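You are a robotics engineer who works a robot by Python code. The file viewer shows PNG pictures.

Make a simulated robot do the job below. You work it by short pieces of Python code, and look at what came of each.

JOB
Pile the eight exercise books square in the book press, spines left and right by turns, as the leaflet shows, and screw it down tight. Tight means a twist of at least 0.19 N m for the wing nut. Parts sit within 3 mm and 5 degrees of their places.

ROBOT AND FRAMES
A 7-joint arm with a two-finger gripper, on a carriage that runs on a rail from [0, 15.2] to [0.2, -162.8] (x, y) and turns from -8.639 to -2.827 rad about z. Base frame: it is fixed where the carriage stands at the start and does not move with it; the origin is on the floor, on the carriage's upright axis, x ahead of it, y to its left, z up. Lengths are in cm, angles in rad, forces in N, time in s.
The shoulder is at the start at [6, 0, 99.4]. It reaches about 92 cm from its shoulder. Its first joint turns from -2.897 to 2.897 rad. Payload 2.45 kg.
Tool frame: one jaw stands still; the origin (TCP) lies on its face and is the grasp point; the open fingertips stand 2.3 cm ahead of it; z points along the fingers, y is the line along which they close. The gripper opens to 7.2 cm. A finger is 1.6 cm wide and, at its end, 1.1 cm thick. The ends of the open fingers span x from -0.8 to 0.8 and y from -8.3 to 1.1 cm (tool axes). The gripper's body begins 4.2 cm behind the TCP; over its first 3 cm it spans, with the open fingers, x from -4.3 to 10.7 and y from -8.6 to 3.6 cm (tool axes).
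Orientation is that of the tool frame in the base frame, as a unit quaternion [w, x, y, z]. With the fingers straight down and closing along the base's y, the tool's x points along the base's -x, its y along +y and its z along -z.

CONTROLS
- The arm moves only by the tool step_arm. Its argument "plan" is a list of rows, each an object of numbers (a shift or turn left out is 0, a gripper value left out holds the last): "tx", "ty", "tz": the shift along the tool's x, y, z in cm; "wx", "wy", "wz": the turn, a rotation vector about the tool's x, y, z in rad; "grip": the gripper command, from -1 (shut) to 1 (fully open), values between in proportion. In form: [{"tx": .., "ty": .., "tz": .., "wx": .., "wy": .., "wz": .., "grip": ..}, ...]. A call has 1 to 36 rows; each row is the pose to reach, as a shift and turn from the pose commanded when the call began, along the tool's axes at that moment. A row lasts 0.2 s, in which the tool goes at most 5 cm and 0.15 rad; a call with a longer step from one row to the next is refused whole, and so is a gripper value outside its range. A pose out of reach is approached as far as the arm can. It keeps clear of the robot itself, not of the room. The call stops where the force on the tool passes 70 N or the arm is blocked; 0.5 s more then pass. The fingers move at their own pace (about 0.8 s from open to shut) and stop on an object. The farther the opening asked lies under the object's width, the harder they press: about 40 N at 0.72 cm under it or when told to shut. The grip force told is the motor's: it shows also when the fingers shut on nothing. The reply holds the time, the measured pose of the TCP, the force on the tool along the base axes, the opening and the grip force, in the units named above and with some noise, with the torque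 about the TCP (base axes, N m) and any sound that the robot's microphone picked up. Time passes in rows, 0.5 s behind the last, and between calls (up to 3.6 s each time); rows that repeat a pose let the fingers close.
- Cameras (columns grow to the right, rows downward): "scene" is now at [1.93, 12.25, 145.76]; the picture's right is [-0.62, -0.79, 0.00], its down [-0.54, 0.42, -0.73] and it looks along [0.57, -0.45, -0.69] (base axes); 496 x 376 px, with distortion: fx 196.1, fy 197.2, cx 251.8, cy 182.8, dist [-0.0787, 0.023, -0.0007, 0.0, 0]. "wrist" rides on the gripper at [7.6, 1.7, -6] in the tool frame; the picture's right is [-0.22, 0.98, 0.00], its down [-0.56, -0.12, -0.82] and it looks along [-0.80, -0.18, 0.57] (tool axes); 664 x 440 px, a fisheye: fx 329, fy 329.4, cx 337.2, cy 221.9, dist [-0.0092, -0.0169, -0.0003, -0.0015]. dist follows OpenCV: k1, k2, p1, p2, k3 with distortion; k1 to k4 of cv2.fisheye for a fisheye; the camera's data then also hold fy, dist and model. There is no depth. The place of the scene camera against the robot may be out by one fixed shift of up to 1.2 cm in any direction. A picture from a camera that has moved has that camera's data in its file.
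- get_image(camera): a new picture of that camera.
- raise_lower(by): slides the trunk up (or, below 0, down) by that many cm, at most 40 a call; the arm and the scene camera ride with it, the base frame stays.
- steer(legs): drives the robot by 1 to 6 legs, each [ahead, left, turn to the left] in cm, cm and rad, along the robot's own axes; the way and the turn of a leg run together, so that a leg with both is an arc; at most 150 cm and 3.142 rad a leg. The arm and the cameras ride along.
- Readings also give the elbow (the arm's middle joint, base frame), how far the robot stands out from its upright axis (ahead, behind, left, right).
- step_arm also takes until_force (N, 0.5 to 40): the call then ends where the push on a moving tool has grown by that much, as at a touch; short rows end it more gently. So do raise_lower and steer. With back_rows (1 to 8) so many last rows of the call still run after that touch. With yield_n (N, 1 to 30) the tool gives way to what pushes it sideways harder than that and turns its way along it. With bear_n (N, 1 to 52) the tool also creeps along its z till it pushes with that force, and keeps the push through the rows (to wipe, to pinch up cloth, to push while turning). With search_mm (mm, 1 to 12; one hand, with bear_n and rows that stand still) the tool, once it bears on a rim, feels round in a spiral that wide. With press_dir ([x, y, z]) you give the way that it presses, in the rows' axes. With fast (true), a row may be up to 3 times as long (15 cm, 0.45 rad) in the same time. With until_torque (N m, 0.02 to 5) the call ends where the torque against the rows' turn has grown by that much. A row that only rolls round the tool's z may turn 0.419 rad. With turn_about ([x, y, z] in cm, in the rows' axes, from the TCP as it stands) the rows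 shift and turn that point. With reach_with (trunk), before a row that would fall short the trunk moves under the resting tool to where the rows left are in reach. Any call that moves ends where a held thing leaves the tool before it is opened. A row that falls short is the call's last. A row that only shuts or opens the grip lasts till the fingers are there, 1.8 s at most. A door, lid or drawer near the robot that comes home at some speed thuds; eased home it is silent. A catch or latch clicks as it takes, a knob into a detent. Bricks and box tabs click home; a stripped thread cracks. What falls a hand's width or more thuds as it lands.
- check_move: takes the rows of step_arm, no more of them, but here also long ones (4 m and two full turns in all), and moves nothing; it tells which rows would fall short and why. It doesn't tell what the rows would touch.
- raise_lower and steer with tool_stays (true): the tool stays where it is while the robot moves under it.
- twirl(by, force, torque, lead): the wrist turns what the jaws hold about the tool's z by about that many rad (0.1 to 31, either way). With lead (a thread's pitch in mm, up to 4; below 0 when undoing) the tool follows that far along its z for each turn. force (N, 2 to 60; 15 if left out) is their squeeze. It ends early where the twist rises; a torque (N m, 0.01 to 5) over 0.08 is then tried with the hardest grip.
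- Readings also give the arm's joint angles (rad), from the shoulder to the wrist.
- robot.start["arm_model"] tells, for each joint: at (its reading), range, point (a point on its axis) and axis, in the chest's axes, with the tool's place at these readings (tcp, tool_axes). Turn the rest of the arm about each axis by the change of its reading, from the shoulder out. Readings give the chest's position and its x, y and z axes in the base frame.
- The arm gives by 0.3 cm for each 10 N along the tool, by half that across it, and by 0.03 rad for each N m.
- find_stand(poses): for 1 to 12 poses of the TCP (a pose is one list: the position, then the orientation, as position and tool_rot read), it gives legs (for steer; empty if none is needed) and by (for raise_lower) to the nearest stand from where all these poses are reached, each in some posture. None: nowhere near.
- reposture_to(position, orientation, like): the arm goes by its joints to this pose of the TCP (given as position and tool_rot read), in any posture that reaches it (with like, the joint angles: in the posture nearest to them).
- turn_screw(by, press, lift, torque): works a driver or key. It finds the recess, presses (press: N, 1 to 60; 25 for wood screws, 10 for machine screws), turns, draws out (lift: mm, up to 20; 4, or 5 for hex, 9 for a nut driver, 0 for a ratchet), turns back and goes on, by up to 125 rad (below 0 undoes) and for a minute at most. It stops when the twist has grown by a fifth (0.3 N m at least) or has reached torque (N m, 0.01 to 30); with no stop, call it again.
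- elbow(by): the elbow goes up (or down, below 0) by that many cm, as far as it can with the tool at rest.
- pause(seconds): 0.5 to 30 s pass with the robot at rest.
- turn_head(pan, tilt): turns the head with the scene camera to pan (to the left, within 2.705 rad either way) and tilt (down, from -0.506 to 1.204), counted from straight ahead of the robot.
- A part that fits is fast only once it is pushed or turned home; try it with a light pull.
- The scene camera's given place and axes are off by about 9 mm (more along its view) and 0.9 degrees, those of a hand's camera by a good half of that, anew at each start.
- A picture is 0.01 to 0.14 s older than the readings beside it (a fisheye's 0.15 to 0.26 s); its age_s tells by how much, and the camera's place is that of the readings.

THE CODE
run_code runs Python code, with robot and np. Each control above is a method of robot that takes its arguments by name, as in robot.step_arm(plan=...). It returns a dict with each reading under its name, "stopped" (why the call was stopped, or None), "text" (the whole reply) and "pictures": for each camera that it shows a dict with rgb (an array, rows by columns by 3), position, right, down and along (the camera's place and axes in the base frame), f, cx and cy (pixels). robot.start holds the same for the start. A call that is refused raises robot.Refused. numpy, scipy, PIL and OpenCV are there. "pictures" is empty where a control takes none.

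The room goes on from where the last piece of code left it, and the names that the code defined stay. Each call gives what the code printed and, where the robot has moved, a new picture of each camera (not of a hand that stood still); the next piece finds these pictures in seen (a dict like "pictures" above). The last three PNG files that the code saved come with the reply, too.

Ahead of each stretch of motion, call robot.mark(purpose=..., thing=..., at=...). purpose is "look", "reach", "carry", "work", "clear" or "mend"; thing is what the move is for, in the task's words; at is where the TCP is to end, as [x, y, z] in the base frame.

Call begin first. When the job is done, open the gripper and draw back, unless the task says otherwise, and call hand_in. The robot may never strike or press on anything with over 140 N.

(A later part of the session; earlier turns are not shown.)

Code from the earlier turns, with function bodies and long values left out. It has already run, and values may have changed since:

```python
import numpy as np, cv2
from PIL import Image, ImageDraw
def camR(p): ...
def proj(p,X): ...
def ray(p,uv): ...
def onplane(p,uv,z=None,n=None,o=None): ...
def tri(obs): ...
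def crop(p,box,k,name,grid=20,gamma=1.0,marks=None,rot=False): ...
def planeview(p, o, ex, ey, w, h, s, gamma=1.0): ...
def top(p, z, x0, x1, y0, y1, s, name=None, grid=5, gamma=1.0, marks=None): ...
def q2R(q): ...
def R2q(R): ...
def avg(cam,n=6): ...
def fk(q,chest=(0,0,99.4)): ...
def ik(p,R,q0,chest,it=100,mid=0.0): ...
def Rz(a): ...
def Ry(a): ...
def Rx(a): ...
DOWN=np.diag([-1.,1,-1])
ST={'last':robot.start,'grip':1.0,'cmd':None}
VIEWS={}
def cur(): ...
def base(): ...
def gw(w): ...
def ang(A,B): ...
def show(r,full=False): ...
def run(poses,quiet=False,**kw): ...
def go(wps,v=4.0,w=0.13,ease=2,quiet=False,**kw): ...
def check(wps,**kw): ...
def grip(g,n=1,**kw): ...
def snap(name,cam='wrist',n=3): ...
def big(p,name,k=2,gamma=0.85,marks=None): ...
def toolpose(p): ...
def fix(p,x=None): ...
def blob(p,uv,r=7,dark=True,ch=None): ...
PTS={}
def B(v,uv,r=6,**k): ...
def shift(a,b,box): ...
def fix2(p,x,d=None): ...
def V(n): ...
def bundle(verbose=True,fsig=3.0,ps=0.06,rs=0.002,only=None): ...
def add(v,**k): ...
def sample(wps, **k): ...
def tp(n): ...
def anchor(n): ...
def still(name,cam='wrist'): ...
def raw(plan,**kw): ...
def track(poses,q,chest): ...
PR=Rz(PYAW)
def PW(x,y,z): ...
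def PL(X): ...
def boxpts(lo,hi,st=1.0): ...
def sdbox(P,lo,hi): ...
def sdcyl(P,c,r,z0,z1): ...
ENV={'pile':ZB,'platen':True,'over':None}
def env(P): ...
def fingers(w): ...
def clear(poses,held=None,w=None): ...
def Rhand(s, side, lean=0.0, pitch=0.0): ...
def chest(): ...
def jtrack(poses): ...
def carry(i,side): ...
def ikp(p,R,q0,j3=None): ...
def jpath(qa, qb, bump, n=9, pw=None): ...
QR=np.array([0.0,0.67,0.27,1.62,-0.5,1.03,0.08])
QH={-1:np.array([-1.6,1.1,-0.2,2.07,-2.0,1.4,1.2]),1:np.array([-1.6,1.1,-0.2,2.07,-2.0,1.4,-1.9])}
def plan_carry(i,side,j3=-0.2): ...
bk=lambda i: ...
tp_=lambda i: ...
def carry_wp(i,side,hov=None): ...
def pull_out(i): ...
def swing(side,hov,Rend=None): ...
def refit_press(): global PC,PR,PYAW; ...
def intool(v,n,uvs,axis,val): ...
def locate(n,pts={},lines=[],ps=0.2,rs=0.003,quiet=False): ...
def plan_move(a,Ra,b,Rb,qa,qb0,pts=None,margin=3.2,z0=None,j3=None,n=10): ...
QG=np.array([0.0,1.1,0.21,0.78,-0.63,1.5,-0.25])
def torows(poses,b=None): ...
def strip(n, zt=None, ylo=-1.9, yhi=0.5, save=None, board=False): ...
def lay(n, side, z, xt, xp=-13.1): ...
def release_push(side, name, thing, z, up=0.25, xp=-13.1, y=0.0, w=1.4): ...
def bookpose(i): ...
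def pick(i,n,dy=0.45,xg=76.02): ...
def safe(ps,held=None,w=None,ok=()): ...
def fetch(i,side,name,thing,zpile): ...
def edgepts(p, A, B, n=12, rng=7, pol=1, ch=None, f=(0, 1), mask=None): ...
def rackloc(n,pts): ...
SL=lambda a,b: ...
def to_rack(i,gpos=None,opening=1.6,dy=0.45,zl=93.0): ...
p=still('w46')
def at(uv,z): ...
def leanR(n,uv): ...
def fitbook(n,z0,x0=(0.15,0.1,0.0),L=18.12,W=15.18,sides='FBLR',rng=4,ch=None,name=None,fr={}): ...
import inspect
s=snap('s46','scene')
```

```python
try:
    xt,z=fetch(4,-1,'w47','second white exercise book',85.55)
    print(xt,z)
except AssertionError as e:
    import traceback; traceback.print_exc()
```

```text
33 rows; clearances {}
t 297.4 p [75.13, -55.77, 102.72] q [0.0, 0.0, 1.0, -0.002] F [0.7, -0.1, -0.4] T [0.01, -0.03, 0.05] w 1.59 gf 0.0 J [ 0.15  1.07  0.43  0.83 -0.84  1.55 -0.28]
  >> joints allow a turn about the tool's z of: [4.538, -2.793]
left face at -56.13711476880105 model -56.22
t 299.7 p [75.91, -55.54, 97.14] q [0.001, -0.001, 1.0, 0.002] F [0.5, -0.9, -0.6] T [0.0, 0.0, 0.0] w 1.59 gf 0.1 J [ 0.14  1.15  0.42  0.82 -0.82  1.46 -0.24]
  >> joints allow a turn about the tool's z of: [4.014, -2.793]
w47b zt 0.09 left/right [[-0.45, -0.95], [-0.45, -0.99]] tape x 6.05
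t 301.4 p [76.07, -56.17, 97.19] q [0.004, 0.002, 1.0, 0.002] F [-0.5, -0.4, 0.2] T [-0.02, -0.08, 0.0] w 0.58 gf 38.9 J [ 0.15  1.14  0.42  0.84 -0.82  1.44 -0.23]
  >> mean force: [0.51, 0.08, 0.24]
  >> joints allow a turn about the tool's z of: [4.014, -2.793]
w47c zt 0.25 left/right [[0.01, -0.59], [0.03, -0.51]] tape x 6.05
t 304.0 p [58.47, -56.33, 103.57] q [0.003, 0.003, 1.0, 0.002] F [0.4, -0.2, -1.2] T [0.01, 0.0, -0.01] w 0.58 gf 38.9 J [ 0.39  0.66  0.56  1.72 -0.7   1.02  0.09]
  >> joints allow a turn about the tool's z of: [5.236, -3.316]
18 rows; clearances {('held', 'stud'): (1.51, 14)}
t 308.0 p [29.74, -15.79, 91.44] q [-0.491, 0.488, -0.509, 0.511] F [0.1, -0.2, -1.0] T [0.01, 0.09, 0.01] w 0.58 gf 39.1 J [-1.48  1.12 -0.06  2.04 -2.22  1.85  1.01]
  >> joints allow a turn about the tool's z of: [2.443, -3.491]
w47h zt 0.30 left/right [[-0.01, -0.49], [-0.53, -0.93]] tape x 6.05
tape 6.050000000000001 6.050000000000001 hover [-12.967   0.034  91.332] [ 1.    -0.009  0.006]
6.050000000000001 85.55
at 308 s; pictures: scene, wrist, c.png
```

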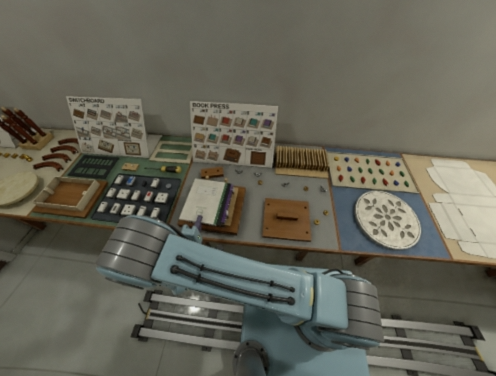

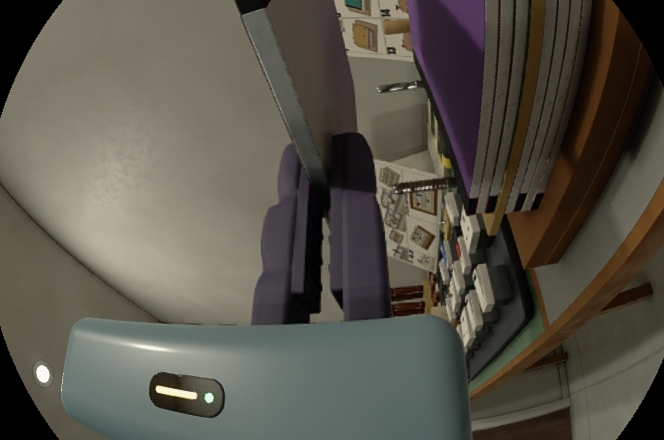

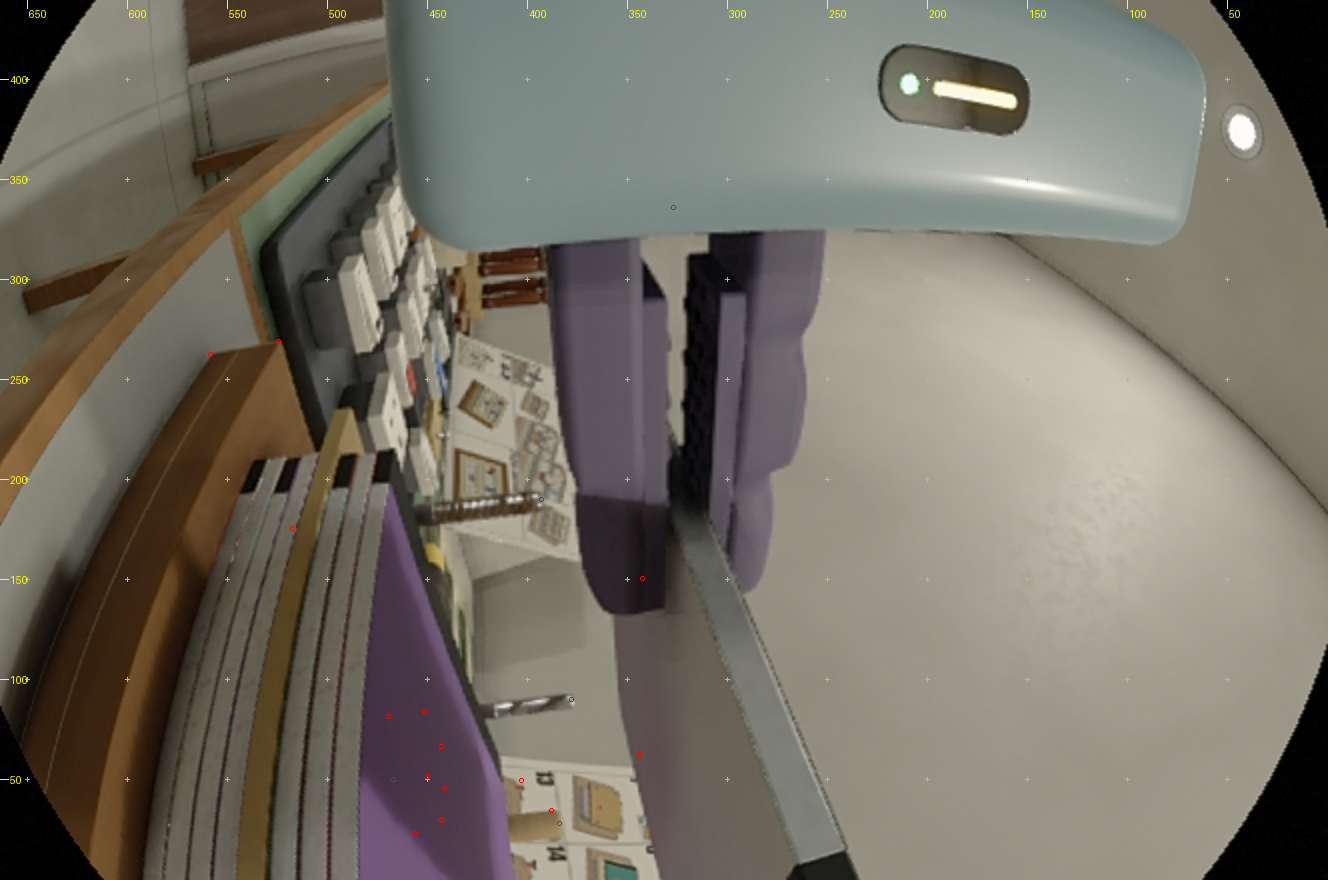

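```python
r=lay('w47h',-1,z,xt); zz=r['position'][2]
p=still('w47l'); big(p,'a.png',gamma=0.7,marks=proj(V('w47l'),list(PTS.values()))); print(PL(tp('w47l')[0]))
```

```text
laid at [-13.167   0.089  85.48 ] F [-0.9, 0.8, 0.5] stopped in row 16: the force on the tool changed by as much as was asked; the commanded pose now lies on the row's line, as far along as the tool got
[-13.074  -0.044  85.595]
at 313 s; pictures: scene, wrist, a.png
```

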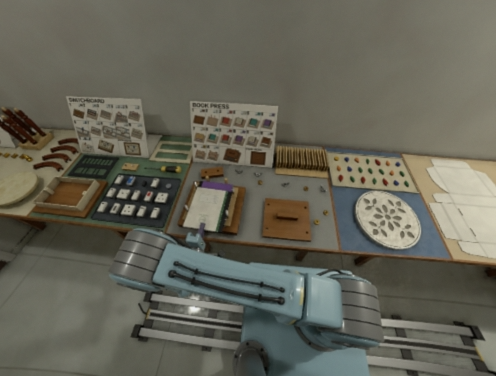

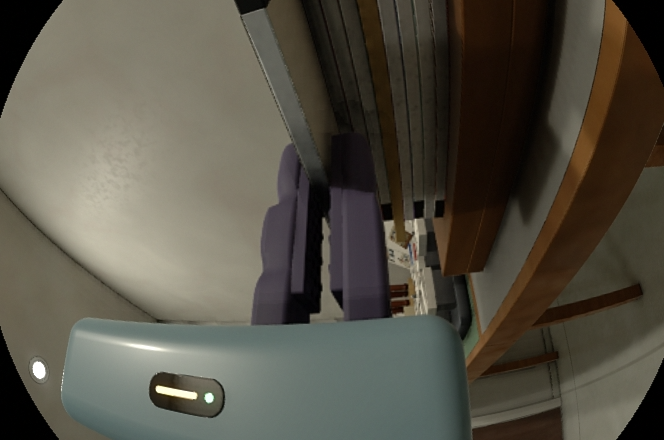

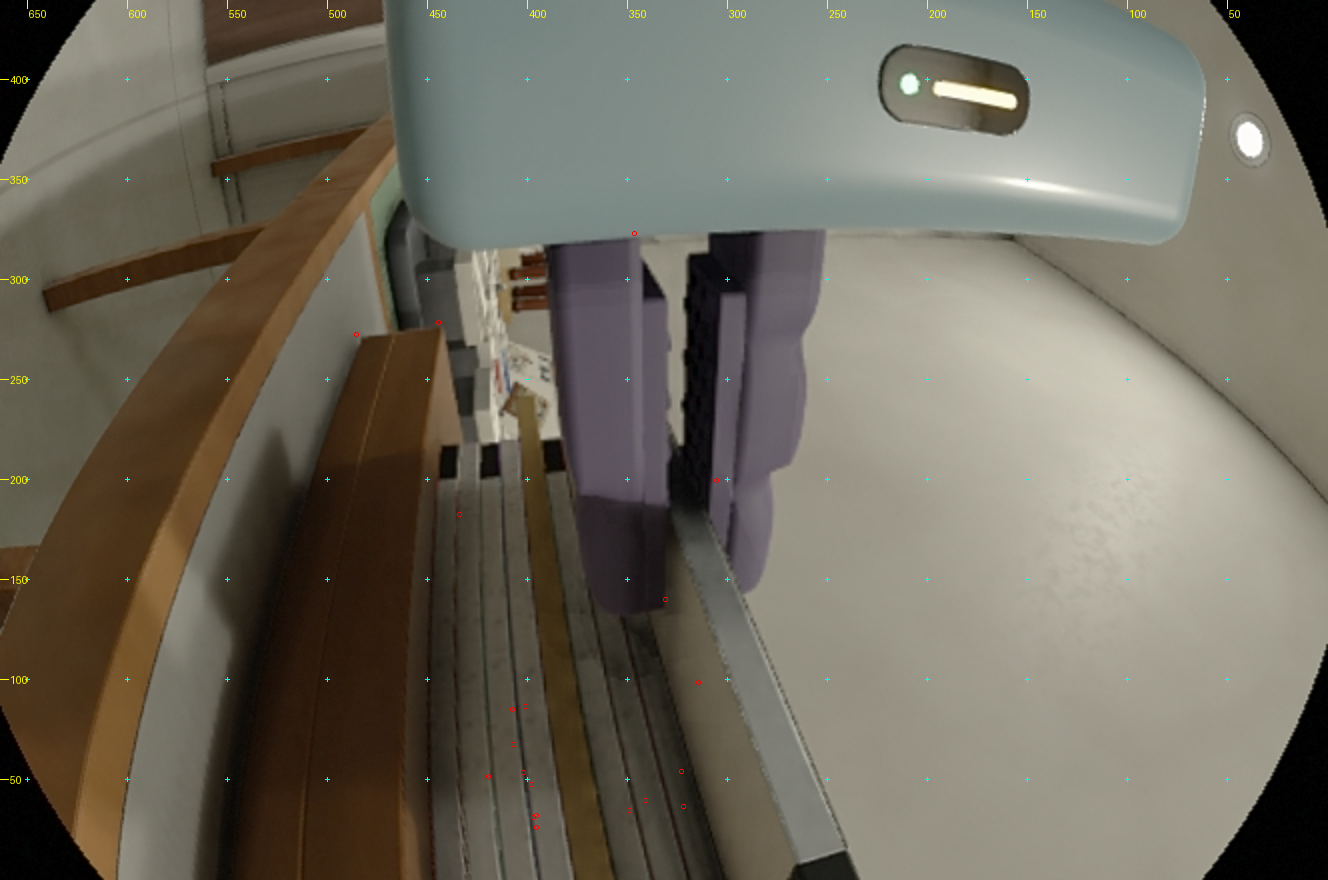

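```python
side=-1; thing='second white exercise book'; xp=-13.1; y=0.0; w=1.4; zt=zz
H=Rhand(1,side); b,Rb=cur(); L=PL(b)
ST['cmd']=(PW(L[0]+0.1,L[1],zt),Rb); b=ST['cmd'][0]
s=0.3*side; zp=zt+0.2+0.6
robot.mark(purpose='clear',thing=thing,at=PW(xp-2.7,y,zp).tolist())
r=run([(b,Rb,gw(w))],quiet=True)
r=go([(PW(xp-0.1,y,zt+s),H,None,0.4),(PW(xp-2.9,y,zt+s),H,None,1.2),(PW(xp-2.7,y,zp),H,None,1.0)],ease=1)
robot.mark(purpose='work',thing=thing,at=PW(-11.4,y,zp).tolist())
ps=sample([(PW(-12.4,y,zp),H,None,0.5),(PW(-11.75,y,zp),H,None,0.25)],ease=1)
r=run(ps,until_force=4.0)
p=still('w48'); print(PL(toolpose(p)[0]),PL(tp('w48')[0]))
big(p,'a.png',gamma=0.6,marks=proj(V('w48'),list(PTS.values())))
s=snap('sw48','scene'); crop(s,(160,160,270,250),8,'b.png',grid=20,gamma=0.8)
```

```text
t 314.9 p [26.95, -15.87, 86.4] q [0.491, -0.493, 0.509, -0.507] F [-0.4, -1.4, -0.2] T [0.0, 0.01, -0.02] w 1.41 gf 0.1 J [-1.52  1.24 -0.03  1.97 -2.19  1.87  1.05]
  >> joints allow a turn about the tool's z of: [2.443, -3.316]
t 317.5 p [31.02, -15.96, 86.23] q [0.491, -0.493, 0.509, -0.507] F [-0.8, 0.1, 0.6] T [-0.01, 0.01, 0.04] w 1.41 gf 0.0 J [-1.46  1.25 -0.07  1.96 -2.24  1.82  1.07]
  >> joints allow a turn about the tool's z of: [2.443, -4.014]
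[-11.783  -0.173  86.306] [-11.783  -0.173  86.306]
at 318 s; pictures: scene, wrist, a.png, b.png
```

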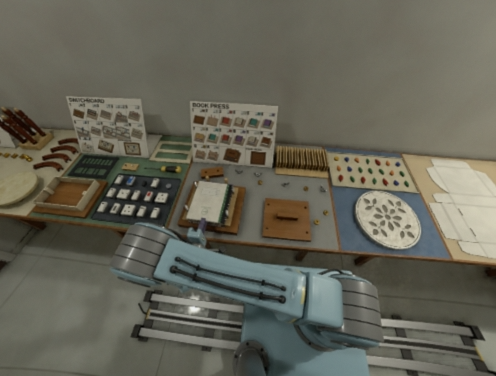

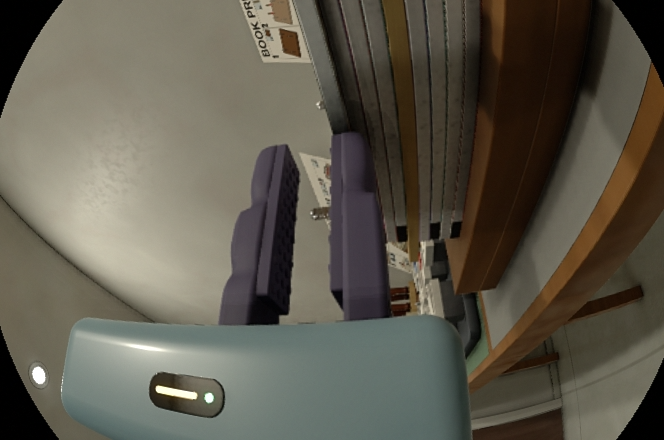

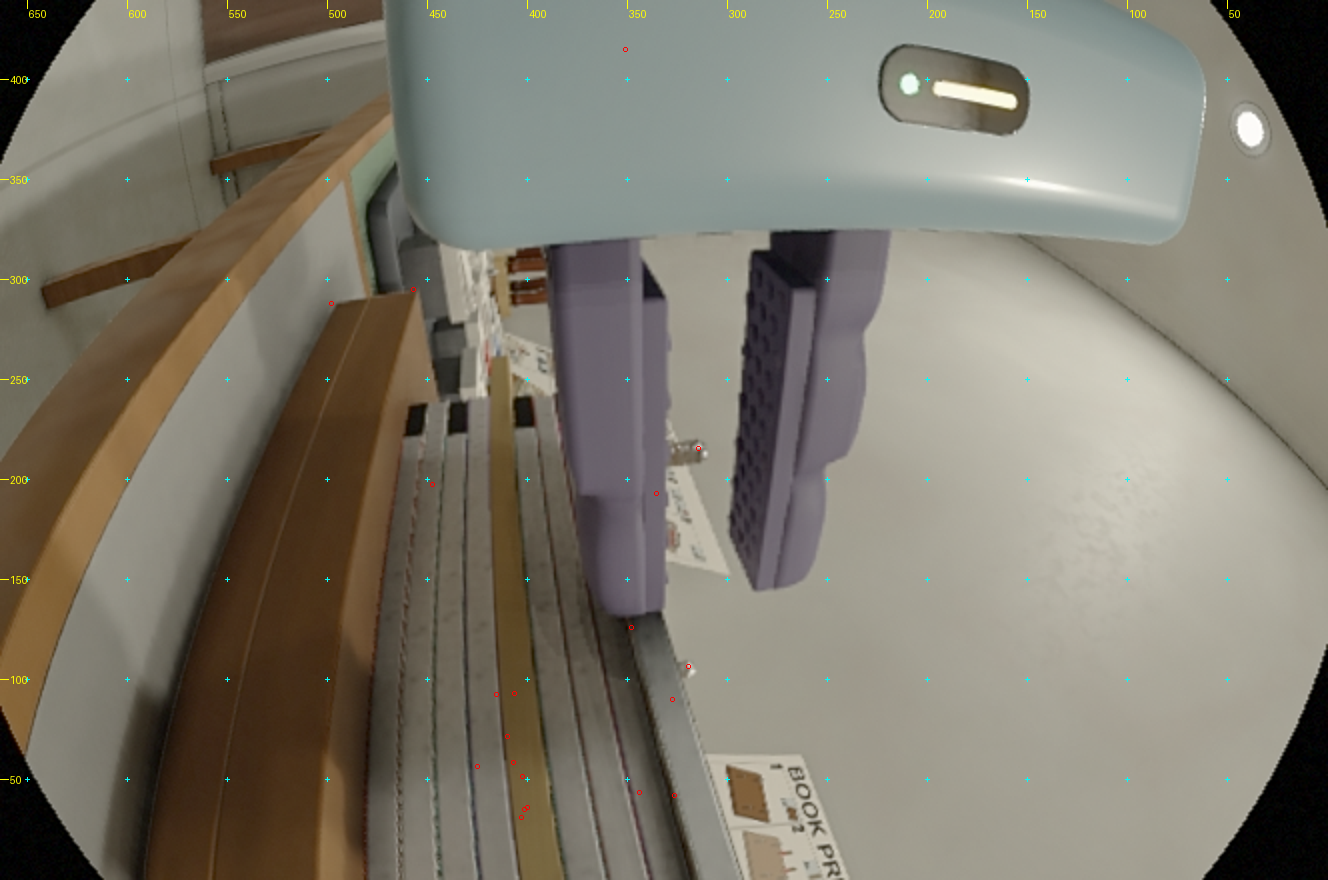

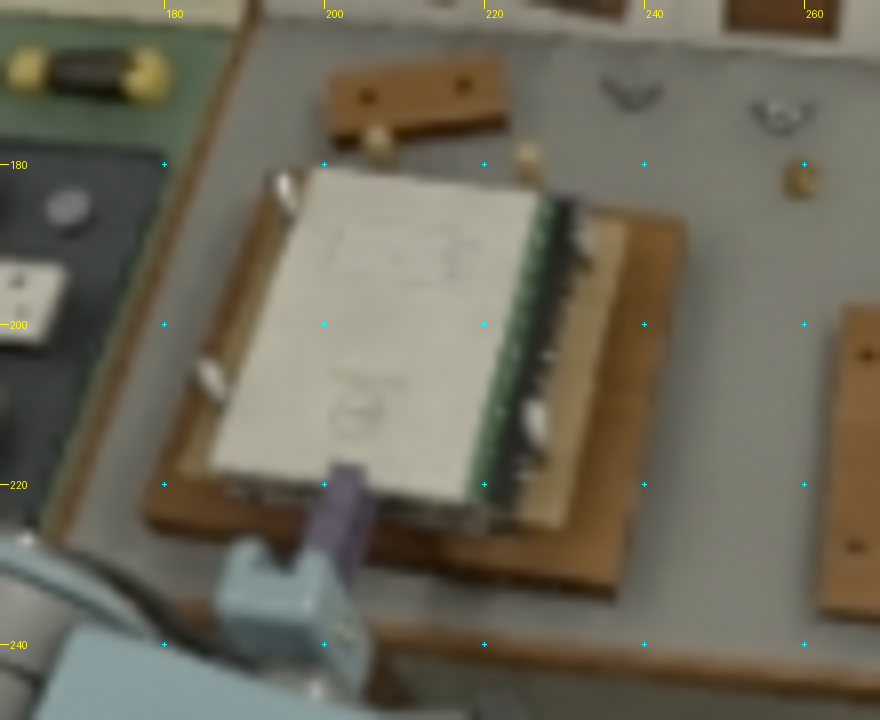

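```python
b,Rb=base(); print(PL(b))
r=run([(PW(-11.58,0,zp),H,None),(PW(-11.42,0,zp),H,None),(PW(-11.42,0,zp),H,None)])
p=still('w49'); print(PL(toolpose(p)[0]),ST['last']['wrist_force'])
big(p,'a.png',gamma=0.6,marks=proj(V('w49'),list(PTS.values())))
ENV['pile']=86.15
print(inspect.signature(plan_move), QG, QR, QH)
```

```text
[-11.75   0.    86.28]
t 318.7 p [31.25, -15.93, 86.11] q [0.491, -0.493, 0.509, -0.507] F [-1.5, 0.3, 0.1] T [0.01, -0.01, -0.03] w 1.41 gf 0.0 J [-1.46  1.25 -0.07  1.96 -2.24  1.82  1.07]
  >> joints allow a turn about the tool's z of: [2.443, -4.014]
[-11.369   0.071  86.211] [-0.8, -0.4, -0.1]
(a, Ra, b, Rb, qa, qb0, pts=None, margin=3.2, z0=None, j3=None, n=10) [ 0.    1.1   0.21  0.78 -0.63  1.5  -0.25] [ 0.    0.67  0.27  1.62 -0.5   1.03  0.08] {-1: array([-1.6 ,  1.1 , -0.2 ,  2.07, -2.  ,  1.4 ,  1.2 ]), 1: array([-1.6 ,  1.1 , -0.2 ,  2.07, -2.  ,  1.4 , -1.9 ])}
at 319 s; pictures: scene, wrist, a.png
```

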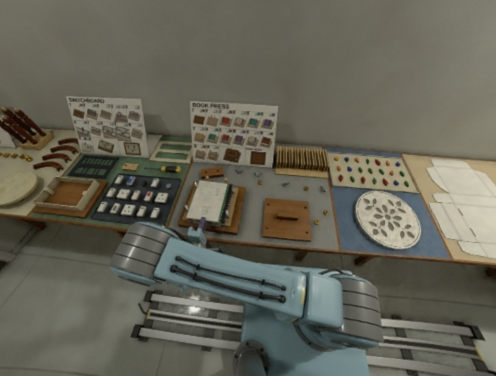

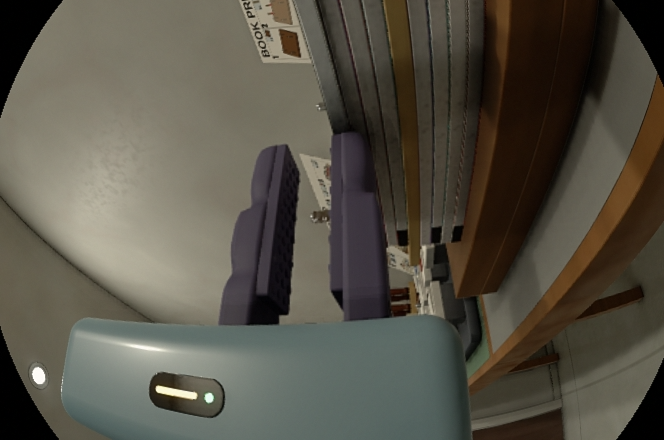

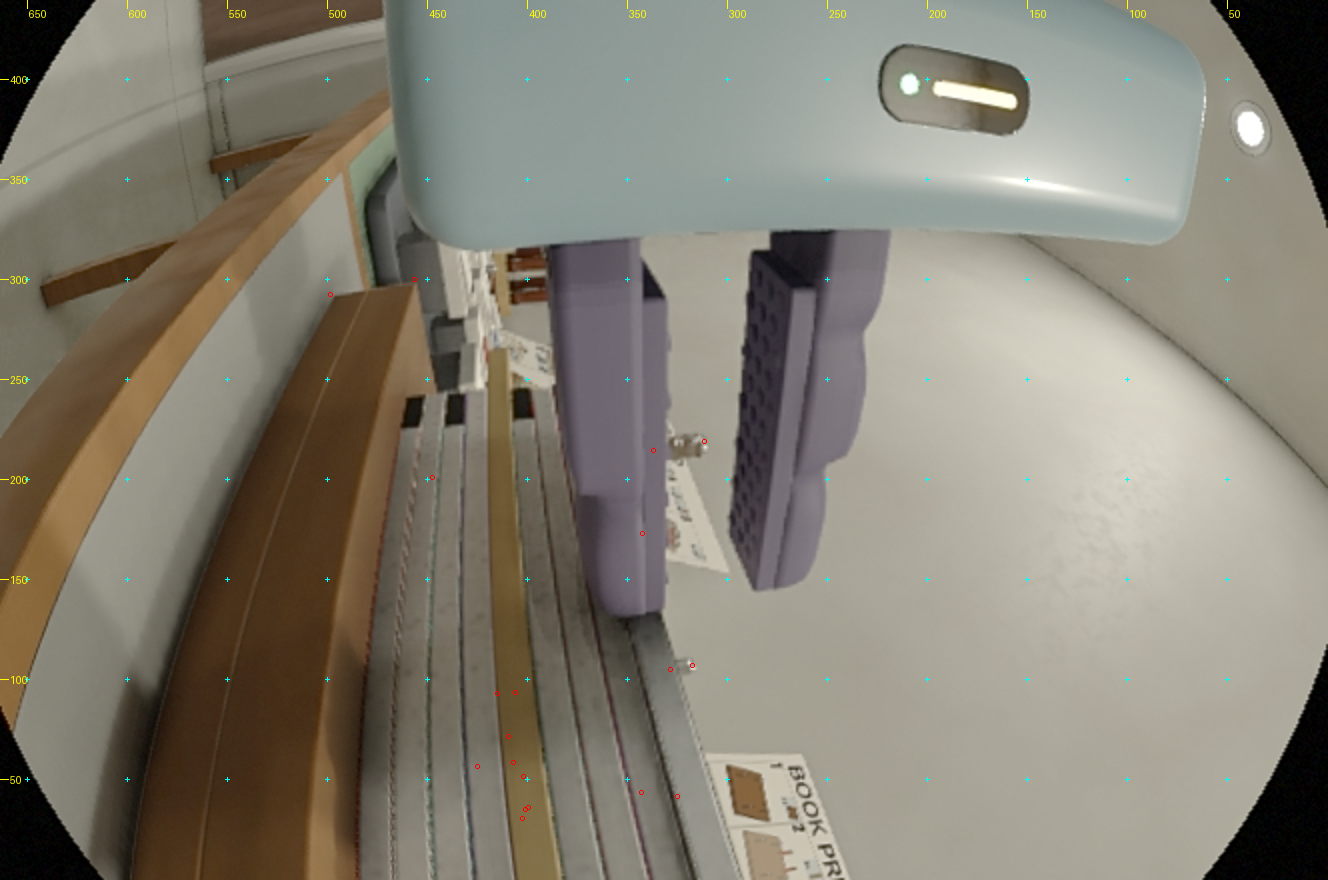

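```python
crop(V('w49'),(290,190,350,250),14,'a.png',grid=10,gamma=0.8,marks=proj(V('w49'),list(PTS.values())))
crop(V('w49'),(290,80,350,140),14,'b.png',grid=10,gamma=0.8,marks=proj(V('w49'),list(PTS.values())))
crop(V('w49'),(380,220,510,310),9,'c.png',grid=10,gamma=0.6,marks=proj(V('w49'),list(PTS.values())))
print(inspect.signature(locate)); print(locate.__doc__)
print(SL('stud_FL','top_FL') if False else '')
print({k:PL(PTS[k]).round(2).tolist() for k in PTS if k.startswith(('base','stud','top','hole','p'))})
```

```text
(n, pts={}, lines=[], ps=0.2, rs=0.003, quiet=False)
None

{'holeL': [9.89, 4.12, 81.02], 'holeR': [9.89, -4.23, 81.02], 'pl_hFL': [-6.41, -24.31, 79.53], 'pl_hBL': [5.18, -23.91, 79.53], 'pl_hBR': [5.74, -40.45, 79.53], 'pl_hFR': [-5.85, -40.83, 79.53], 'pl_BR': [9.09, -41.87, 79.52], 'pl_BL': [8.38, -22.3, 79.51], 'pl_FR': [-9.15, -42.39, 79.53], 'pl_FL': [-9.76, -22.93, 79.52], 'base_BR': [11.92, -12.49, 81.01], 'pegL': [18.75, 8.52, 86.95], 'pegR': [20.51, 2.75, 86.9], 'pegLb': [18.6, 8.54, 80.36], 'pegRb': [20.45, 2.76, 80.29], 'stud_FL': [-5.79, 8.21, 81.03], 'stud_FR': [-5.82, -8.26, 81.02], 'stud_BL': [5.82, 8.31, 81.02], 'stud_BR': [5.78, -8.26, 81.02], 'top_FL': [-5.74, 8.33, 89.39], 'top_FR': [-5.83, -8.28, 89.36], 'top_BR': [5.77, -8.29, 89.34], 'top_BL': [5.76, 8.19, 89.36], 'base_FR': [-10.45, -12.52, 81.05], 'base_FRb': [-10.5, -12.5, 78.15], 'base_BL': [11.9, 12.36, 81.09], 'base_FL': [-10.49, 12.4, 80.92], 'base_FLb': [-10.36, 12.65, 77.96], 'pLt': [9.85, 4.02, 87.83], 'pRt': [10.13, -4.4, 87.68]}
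at 319 s; pictures: a.png, b.png, c.png
```

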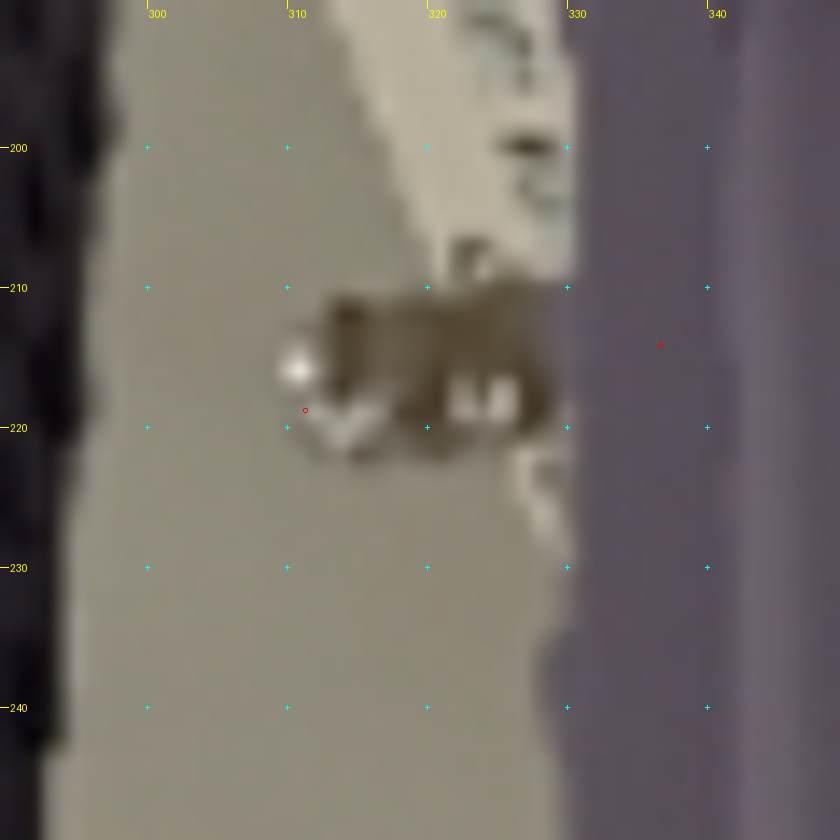

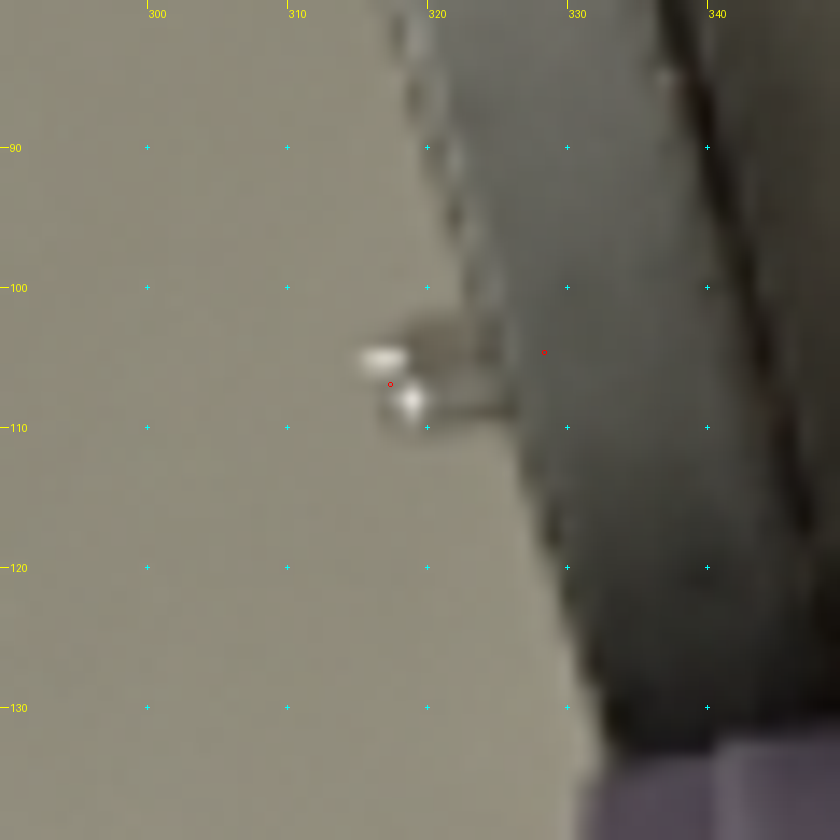

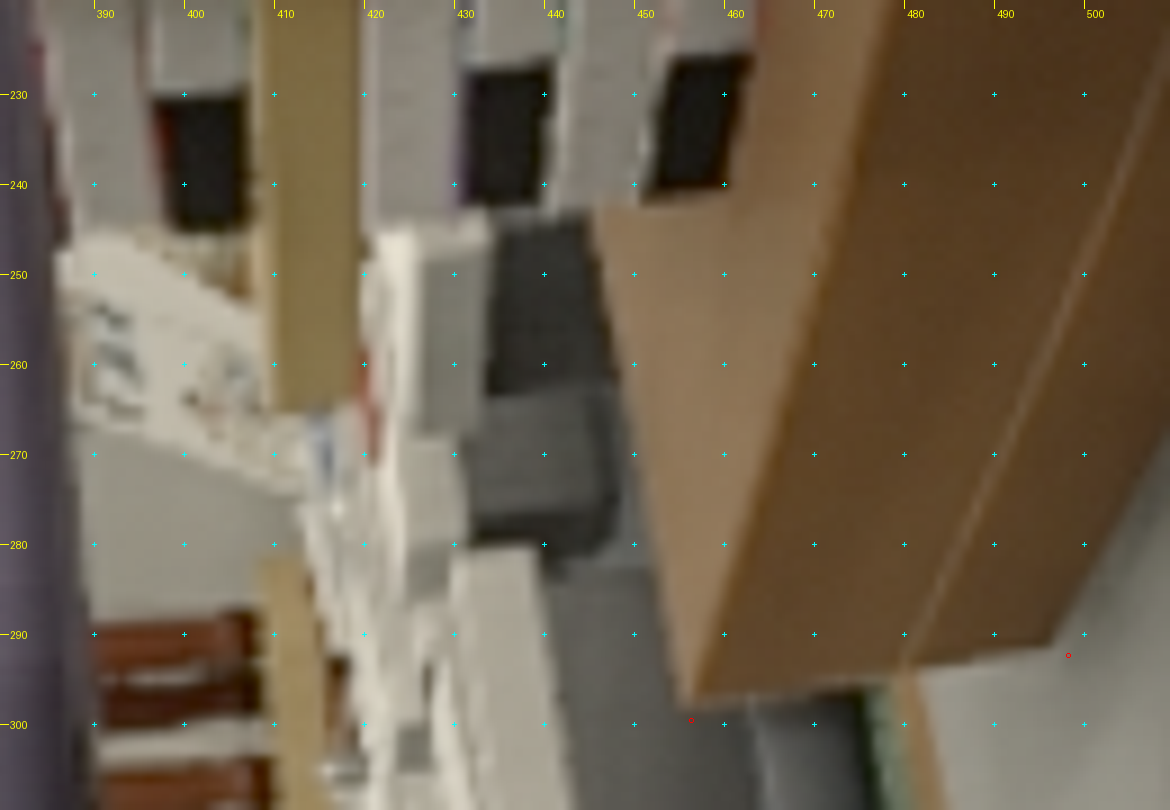

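```python
PTS['tFL']=PW(-5.8,8.27,89.36); PTS['tBL']=PW(5.8,8.27,89.36); PTS['tFR']=PW(-5.8,-8.27,89.36); PTS['tBR']=PW(5.8,-8.27,89.36)
PTS['bFL']=PW(-10.46,12.46,81.0); PTS['bFLb']=PW(-10.46,12.46,78.1)
locate('w49',{'tFL':(310.8,216.8),'tBL':(317.0,106.3),'bFL':(455.7,297.6),'bFLb':(496.3,291.2)})
print(PL(tp('w49')[0]))
v=V('w49')
for nm,uv,yy in [('b1',(456,241),7.59),('b2',(446,241.7),7.59),('b3',(435,242.4),7.59),('b4',(425,243.5),7.59),('bd',(414,265.3),9.82),('b5',(402,245),7.59),('b6',(392,245),7.59)]:
    d=PR.T@ray(v,np.array([uv],float))[0]; o=PL(v['position']); t=(yy-o[1])/d[1]; print(nm,(o+t*d).round(2))
```

```text
w49 shift [-0.1   0.08 -0.01] [0.  0.9 0.2] res [[0.2, 0.1, 0.1, -0.1, -1.1, 0.1, 0.6, -0.1]] tool in press [-11.47    0.144  86.195]
[-11.47    0.144  86.195]
b1 [-9.07  7.59 81.21]
b2 [-9.03  7.59 81.75]
b3 [-8.99  7.59 82.34]
b4 [-8.98  7.59 82.88]
bd [-9.07  9.82 83.5 ]
b5 [-8.89  7.59 84.1 ]
b6 [-8.82  7.59 84.63]
at 319 s; pictures: none, as the robot has not moved
```

```python
for n in ['w41','w43','w45']: print(n,PL(tp(n)[0]),PL(toolpose(VIEWS[n])[0]))
K=['tFL','tBL','bFL','bFLb']
crop(V('w43'),(280,80,520,320),5,'a.png',grid=10,gamma=0.7,marks=proj(V('w43'),[PTS[k] for k in K]))
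crop(V('w49'),(280,80,520,320),5,'b.png',grid=10,gamma=0.7,marks=proj(V('w49'),[PTS[k] for k in K]))
```

```text
w41 [-11.382  -0.104  85.934] [-11.382  -0.104  85.934]
w43 [-11.272  -0.11   85.173] [-11.272  -0.11   85.173]
w45 [-11.165   0.089  87.091] [-11.165   0.089  87.091]
at 319 s; pictures: a.png, b.png
```

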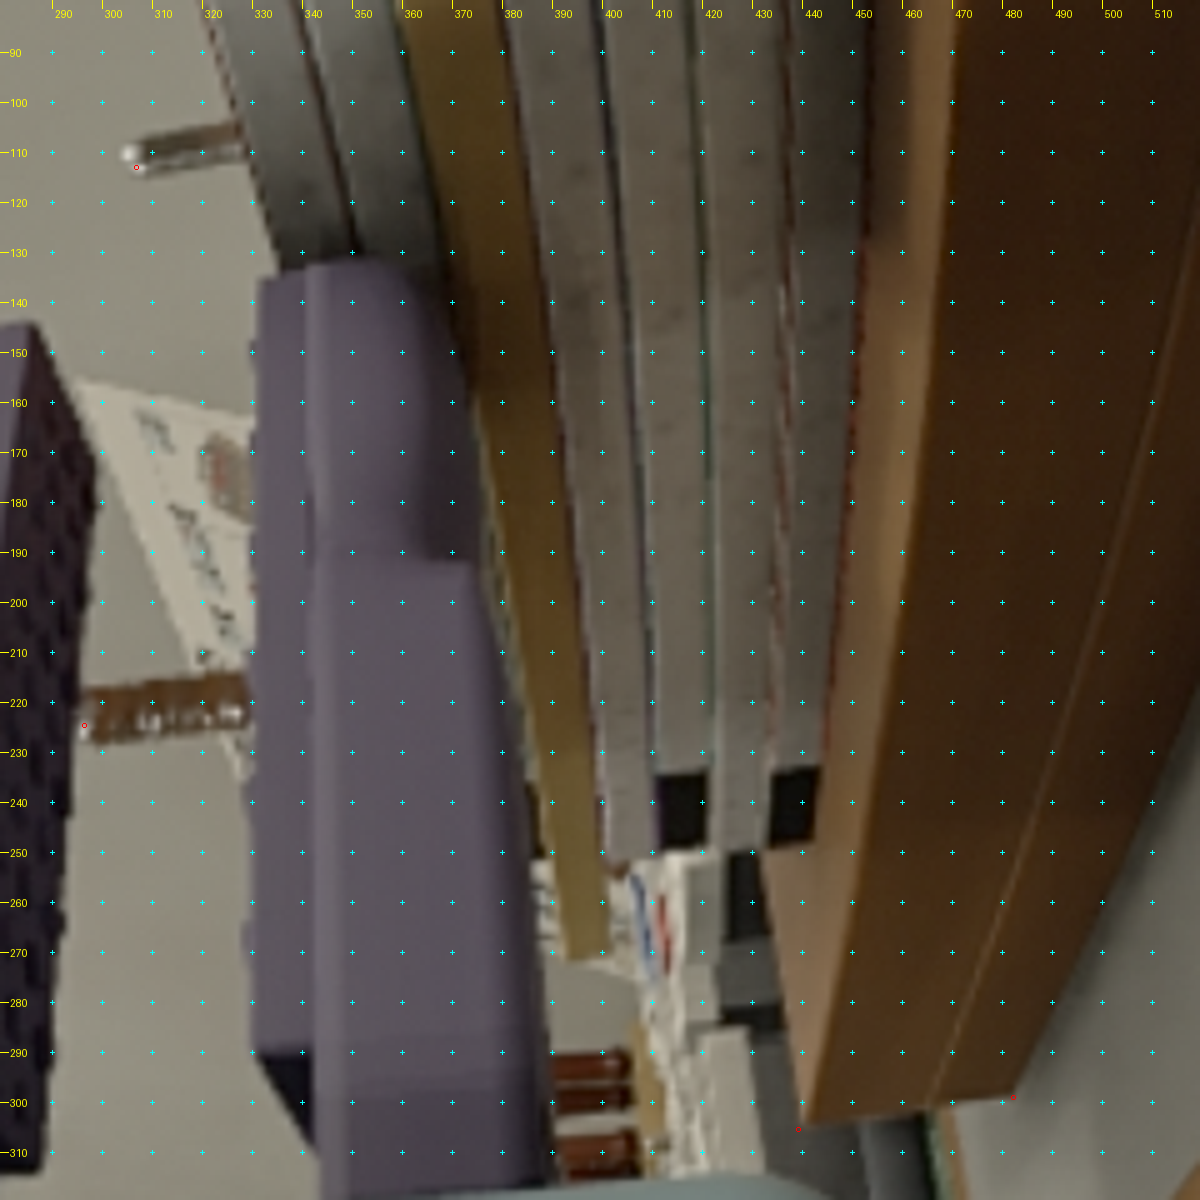

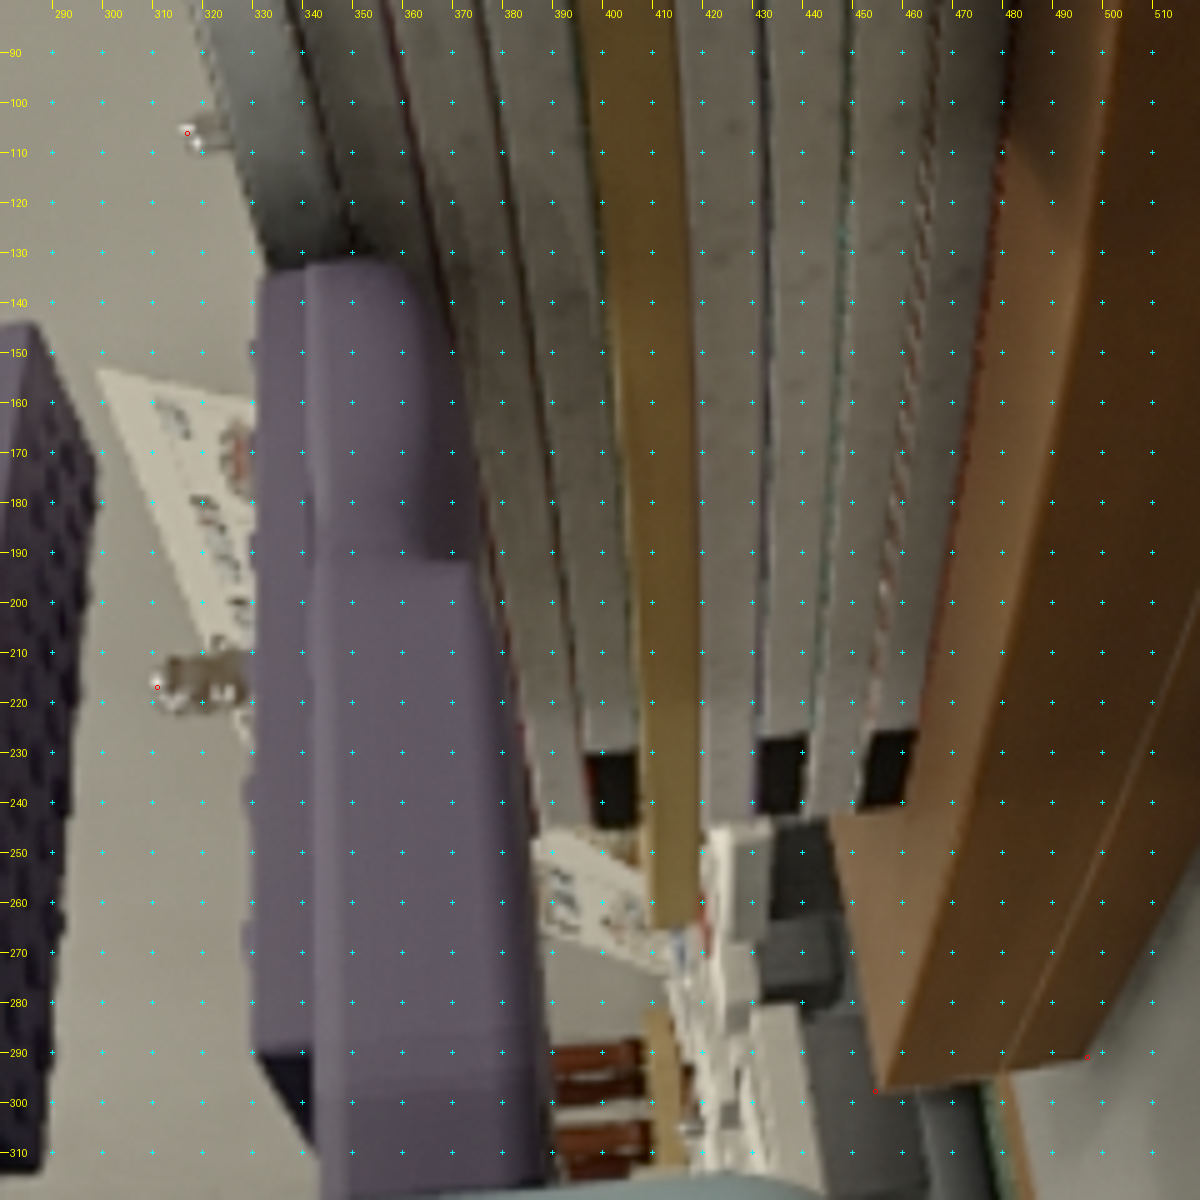

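```python
r=run([(PW(-11.25,0,zp),H,None),(PW(-11.13,0,zp),H,None),(PW(-11.13,0,zp),H,None)])
p=still('w50'); print(PL(toolpose(p)[0]),ST['last']['wrist_force'])
crop(V('w50'),(280,80,520,320),5,'a.png',grid=10,gamma=0.7,marks=proj(V('w50'),[PTS[k] for k in K]))
```

```text
t 319.9 p [31.48, -15.76, 86.3] q [0.491, -0.493, 0.509, -0.507] F [-1.1, -0.2, 0.4] T [0.03, -0.01, 0.0] w 1.41 gf 0.1 J [-1.46  1.25 -0.08  1.95 -2.25  1.81  1.07]
  >> joints allow a turn about the tool's z of: [2.269, -4.014]
[-11.162   0.092  86.341] [-0.3, -0.3, -0.8]
at 320 s; pictures: scene, wrist, a.png
```

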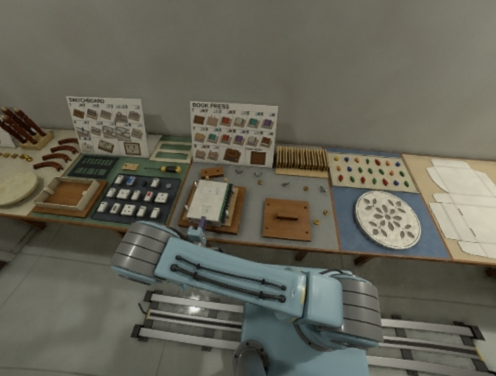

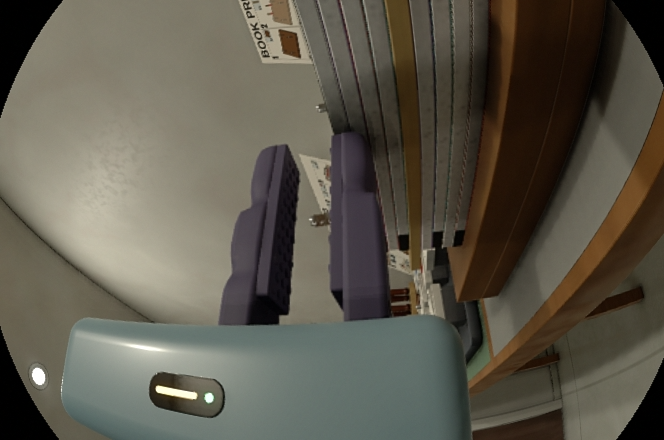

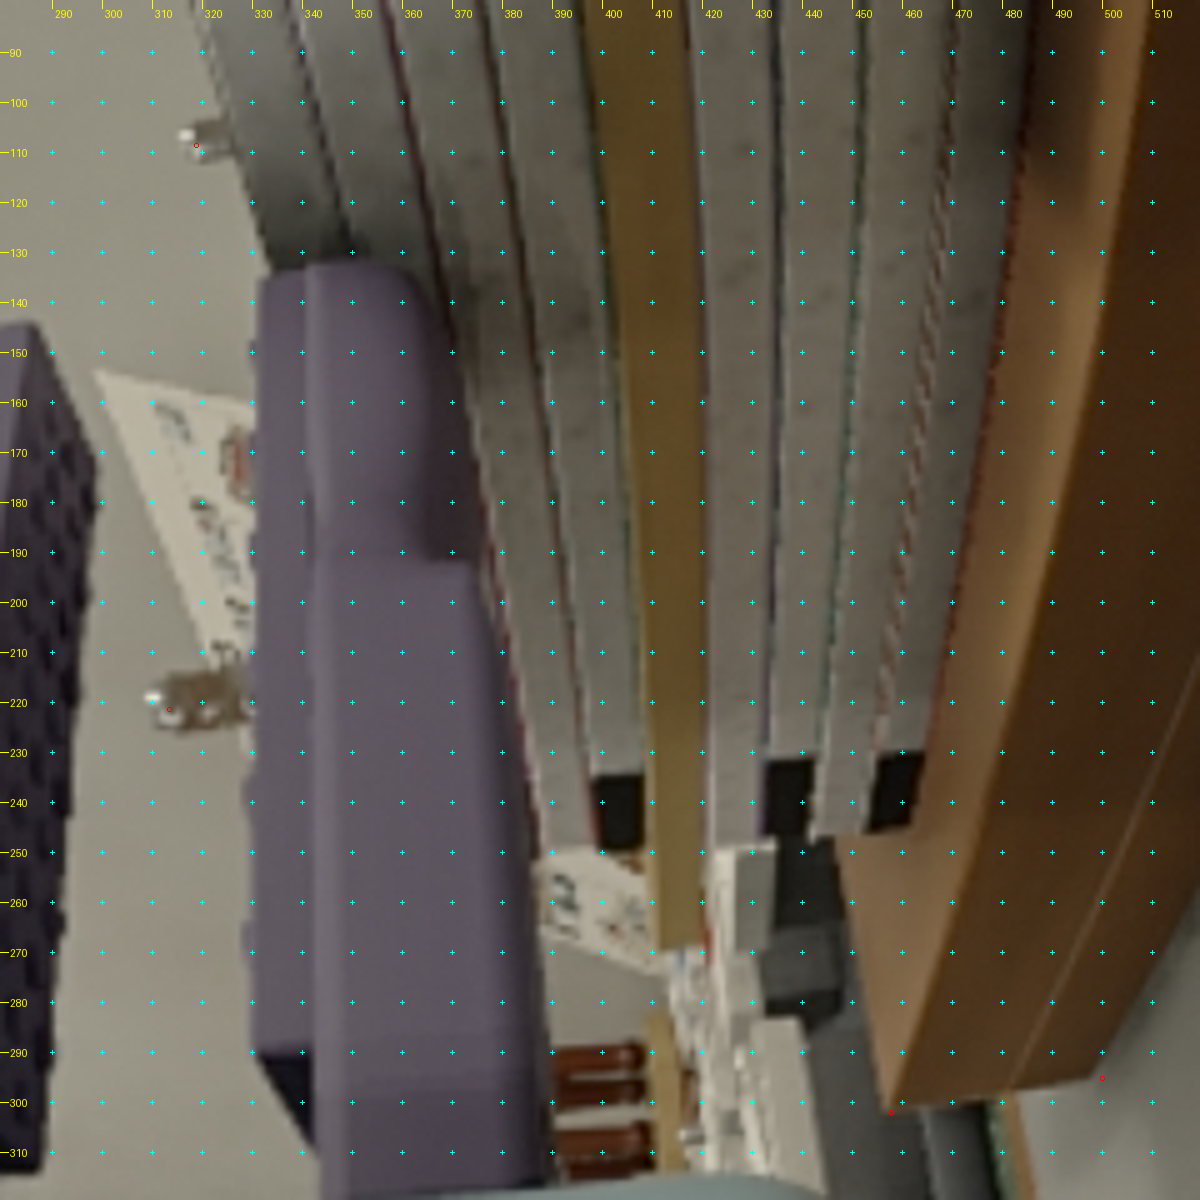

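```python
DP=PR@DOWN
b,Rb=base(); a0=PW(-12.8,0,87.3); a=PW(-12.8,0,92.0); e=PW(-5.0,0.7,99.0)
qa=ST['last']['joint angles']
qe=ikp(e,DP,np.array([-0.9,0.8,0.3,1.7,-0.4,0.9,-1.0])); print(np.round(qe,2))
for j3 in (-0.3,0,0.3,0.6): print(j3,np.round(ikp(e,DP,qe,j3),2), np.round(ikp(PW(11,0.7,86),DP,qe,j3),2))
print(robot.start['arm_model'])
```

```text
[-1.12  0.68 -0.31  1.78  0.06  0.85  0.48]
-0.3 [-1.12  0.68 -0.31  1.78  0.06  0.85  0.48] [-0.85  1.1  -0.28  1.31  0.12  0.91  0.25]
0 [-0.92  0.66 -0.01  1.78 -0.2   0.82  0.72] [-0.71  1.08 -0.02  1.31 -0.21  0.88  0.49]
0.3 [-0.71  0.67  0.28  1.78 -0.49  0.85  0.95] [-0.55  1.1   0.28  1.31 -0.6   0.91  0.73]
0.6 [-0.51  0.73  0.58  1.78 -0.79  0.93  1.16] [-0.41  1.15  0.56  1.31 -0.96  1.01  0.9 ]
{'at': [1.41372, 0.18832, 0.03683, 1.92545, -0.34034, 1.20759, -1.70554], 'range': [[-2.86234, 2.86234], [-1.46608, 2.05949], [-2.56563, 2.56563], [0.03491, 2.56563], [-2.86234, 2.86234], [-2.86234, 2.86234], [-3.00197, 3.00197]], 'point': [[6.0, 0.0, -16.84], [6.0, 0.0, 0.0], [6.36, -2.25, 11.96], [7.92, -11.19, 39.15], [10.02, -21.84, 37.08], [13.72, -40.35, 25.69], [13.72, -40.35, 18.69]], 'axis': [[0.0, 0.0, -1.0], [0.9877, 0.1565, 0.0], [0.0293, -0.1848, 0.9823], [0.9813, 0.1921, 0.0069], [0.168, -0.8397, -0.5165], [0.8581, -0.1163, -0.5002], [0.0, 0.0, -1.0]], 'slides': [False, False, False, False, False, False, False], 'tcp': [13.72, -40.35, 7.53], 'tool_axes': [[-1.0, 0.0, 0.0], [0.0, 1.0, 0.0], [0.0, 0.0, -1.0]]}
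at 320 s; pictures: none, as the robot has not moved
```

```python
ENV['pile']=86.15
qb0=np.array([-0.92,0.66,-0.01,1.78,-0.2,0.82,0.72])
wp,bump=plan_move(a,Rb,e,DP,qa,qb0,j3=0.0)
wp=[(a0,Rb,None,1.5)]+wp
ps=sample(wp,w=0.145); safe(ps,None,1.4)
print([PL(p[0]).round(1).tolist() for p in ps])
rr=robot.check_move(plan=torows(ps[:36])); print(rr['text'])
```

```text
18 rows; clearances {}
[[-11.5, 0.0, 86.5], [-12.1, 0.0, 87.4], [-12.0, 0.1, 89.9], [-11.2, 0.3, 92.4], [-10.4, 0.5, 93.6], [-9.8, 0.8, 94.2], [-9.2, 1.0, 94.7], [-8.8, 1.1, 95.2], [-8.4, 1.2, 95.6], [-8.1, 1.3, 96.0], [-7.8, 1.3, 96.4], [-7.6, 1.2, 96.8], [-7.3, 1.1, 97.2], [-6.9, 1.0, 97.5], [-6.5, 0.9, 97.9], [-5.8, 0.8, 98.4], [-5.2, 0.7, 98.8], [-5.0, 0.7, 99.0]]
every row is in reach
at 320 s; pictures: scene, wrist
```

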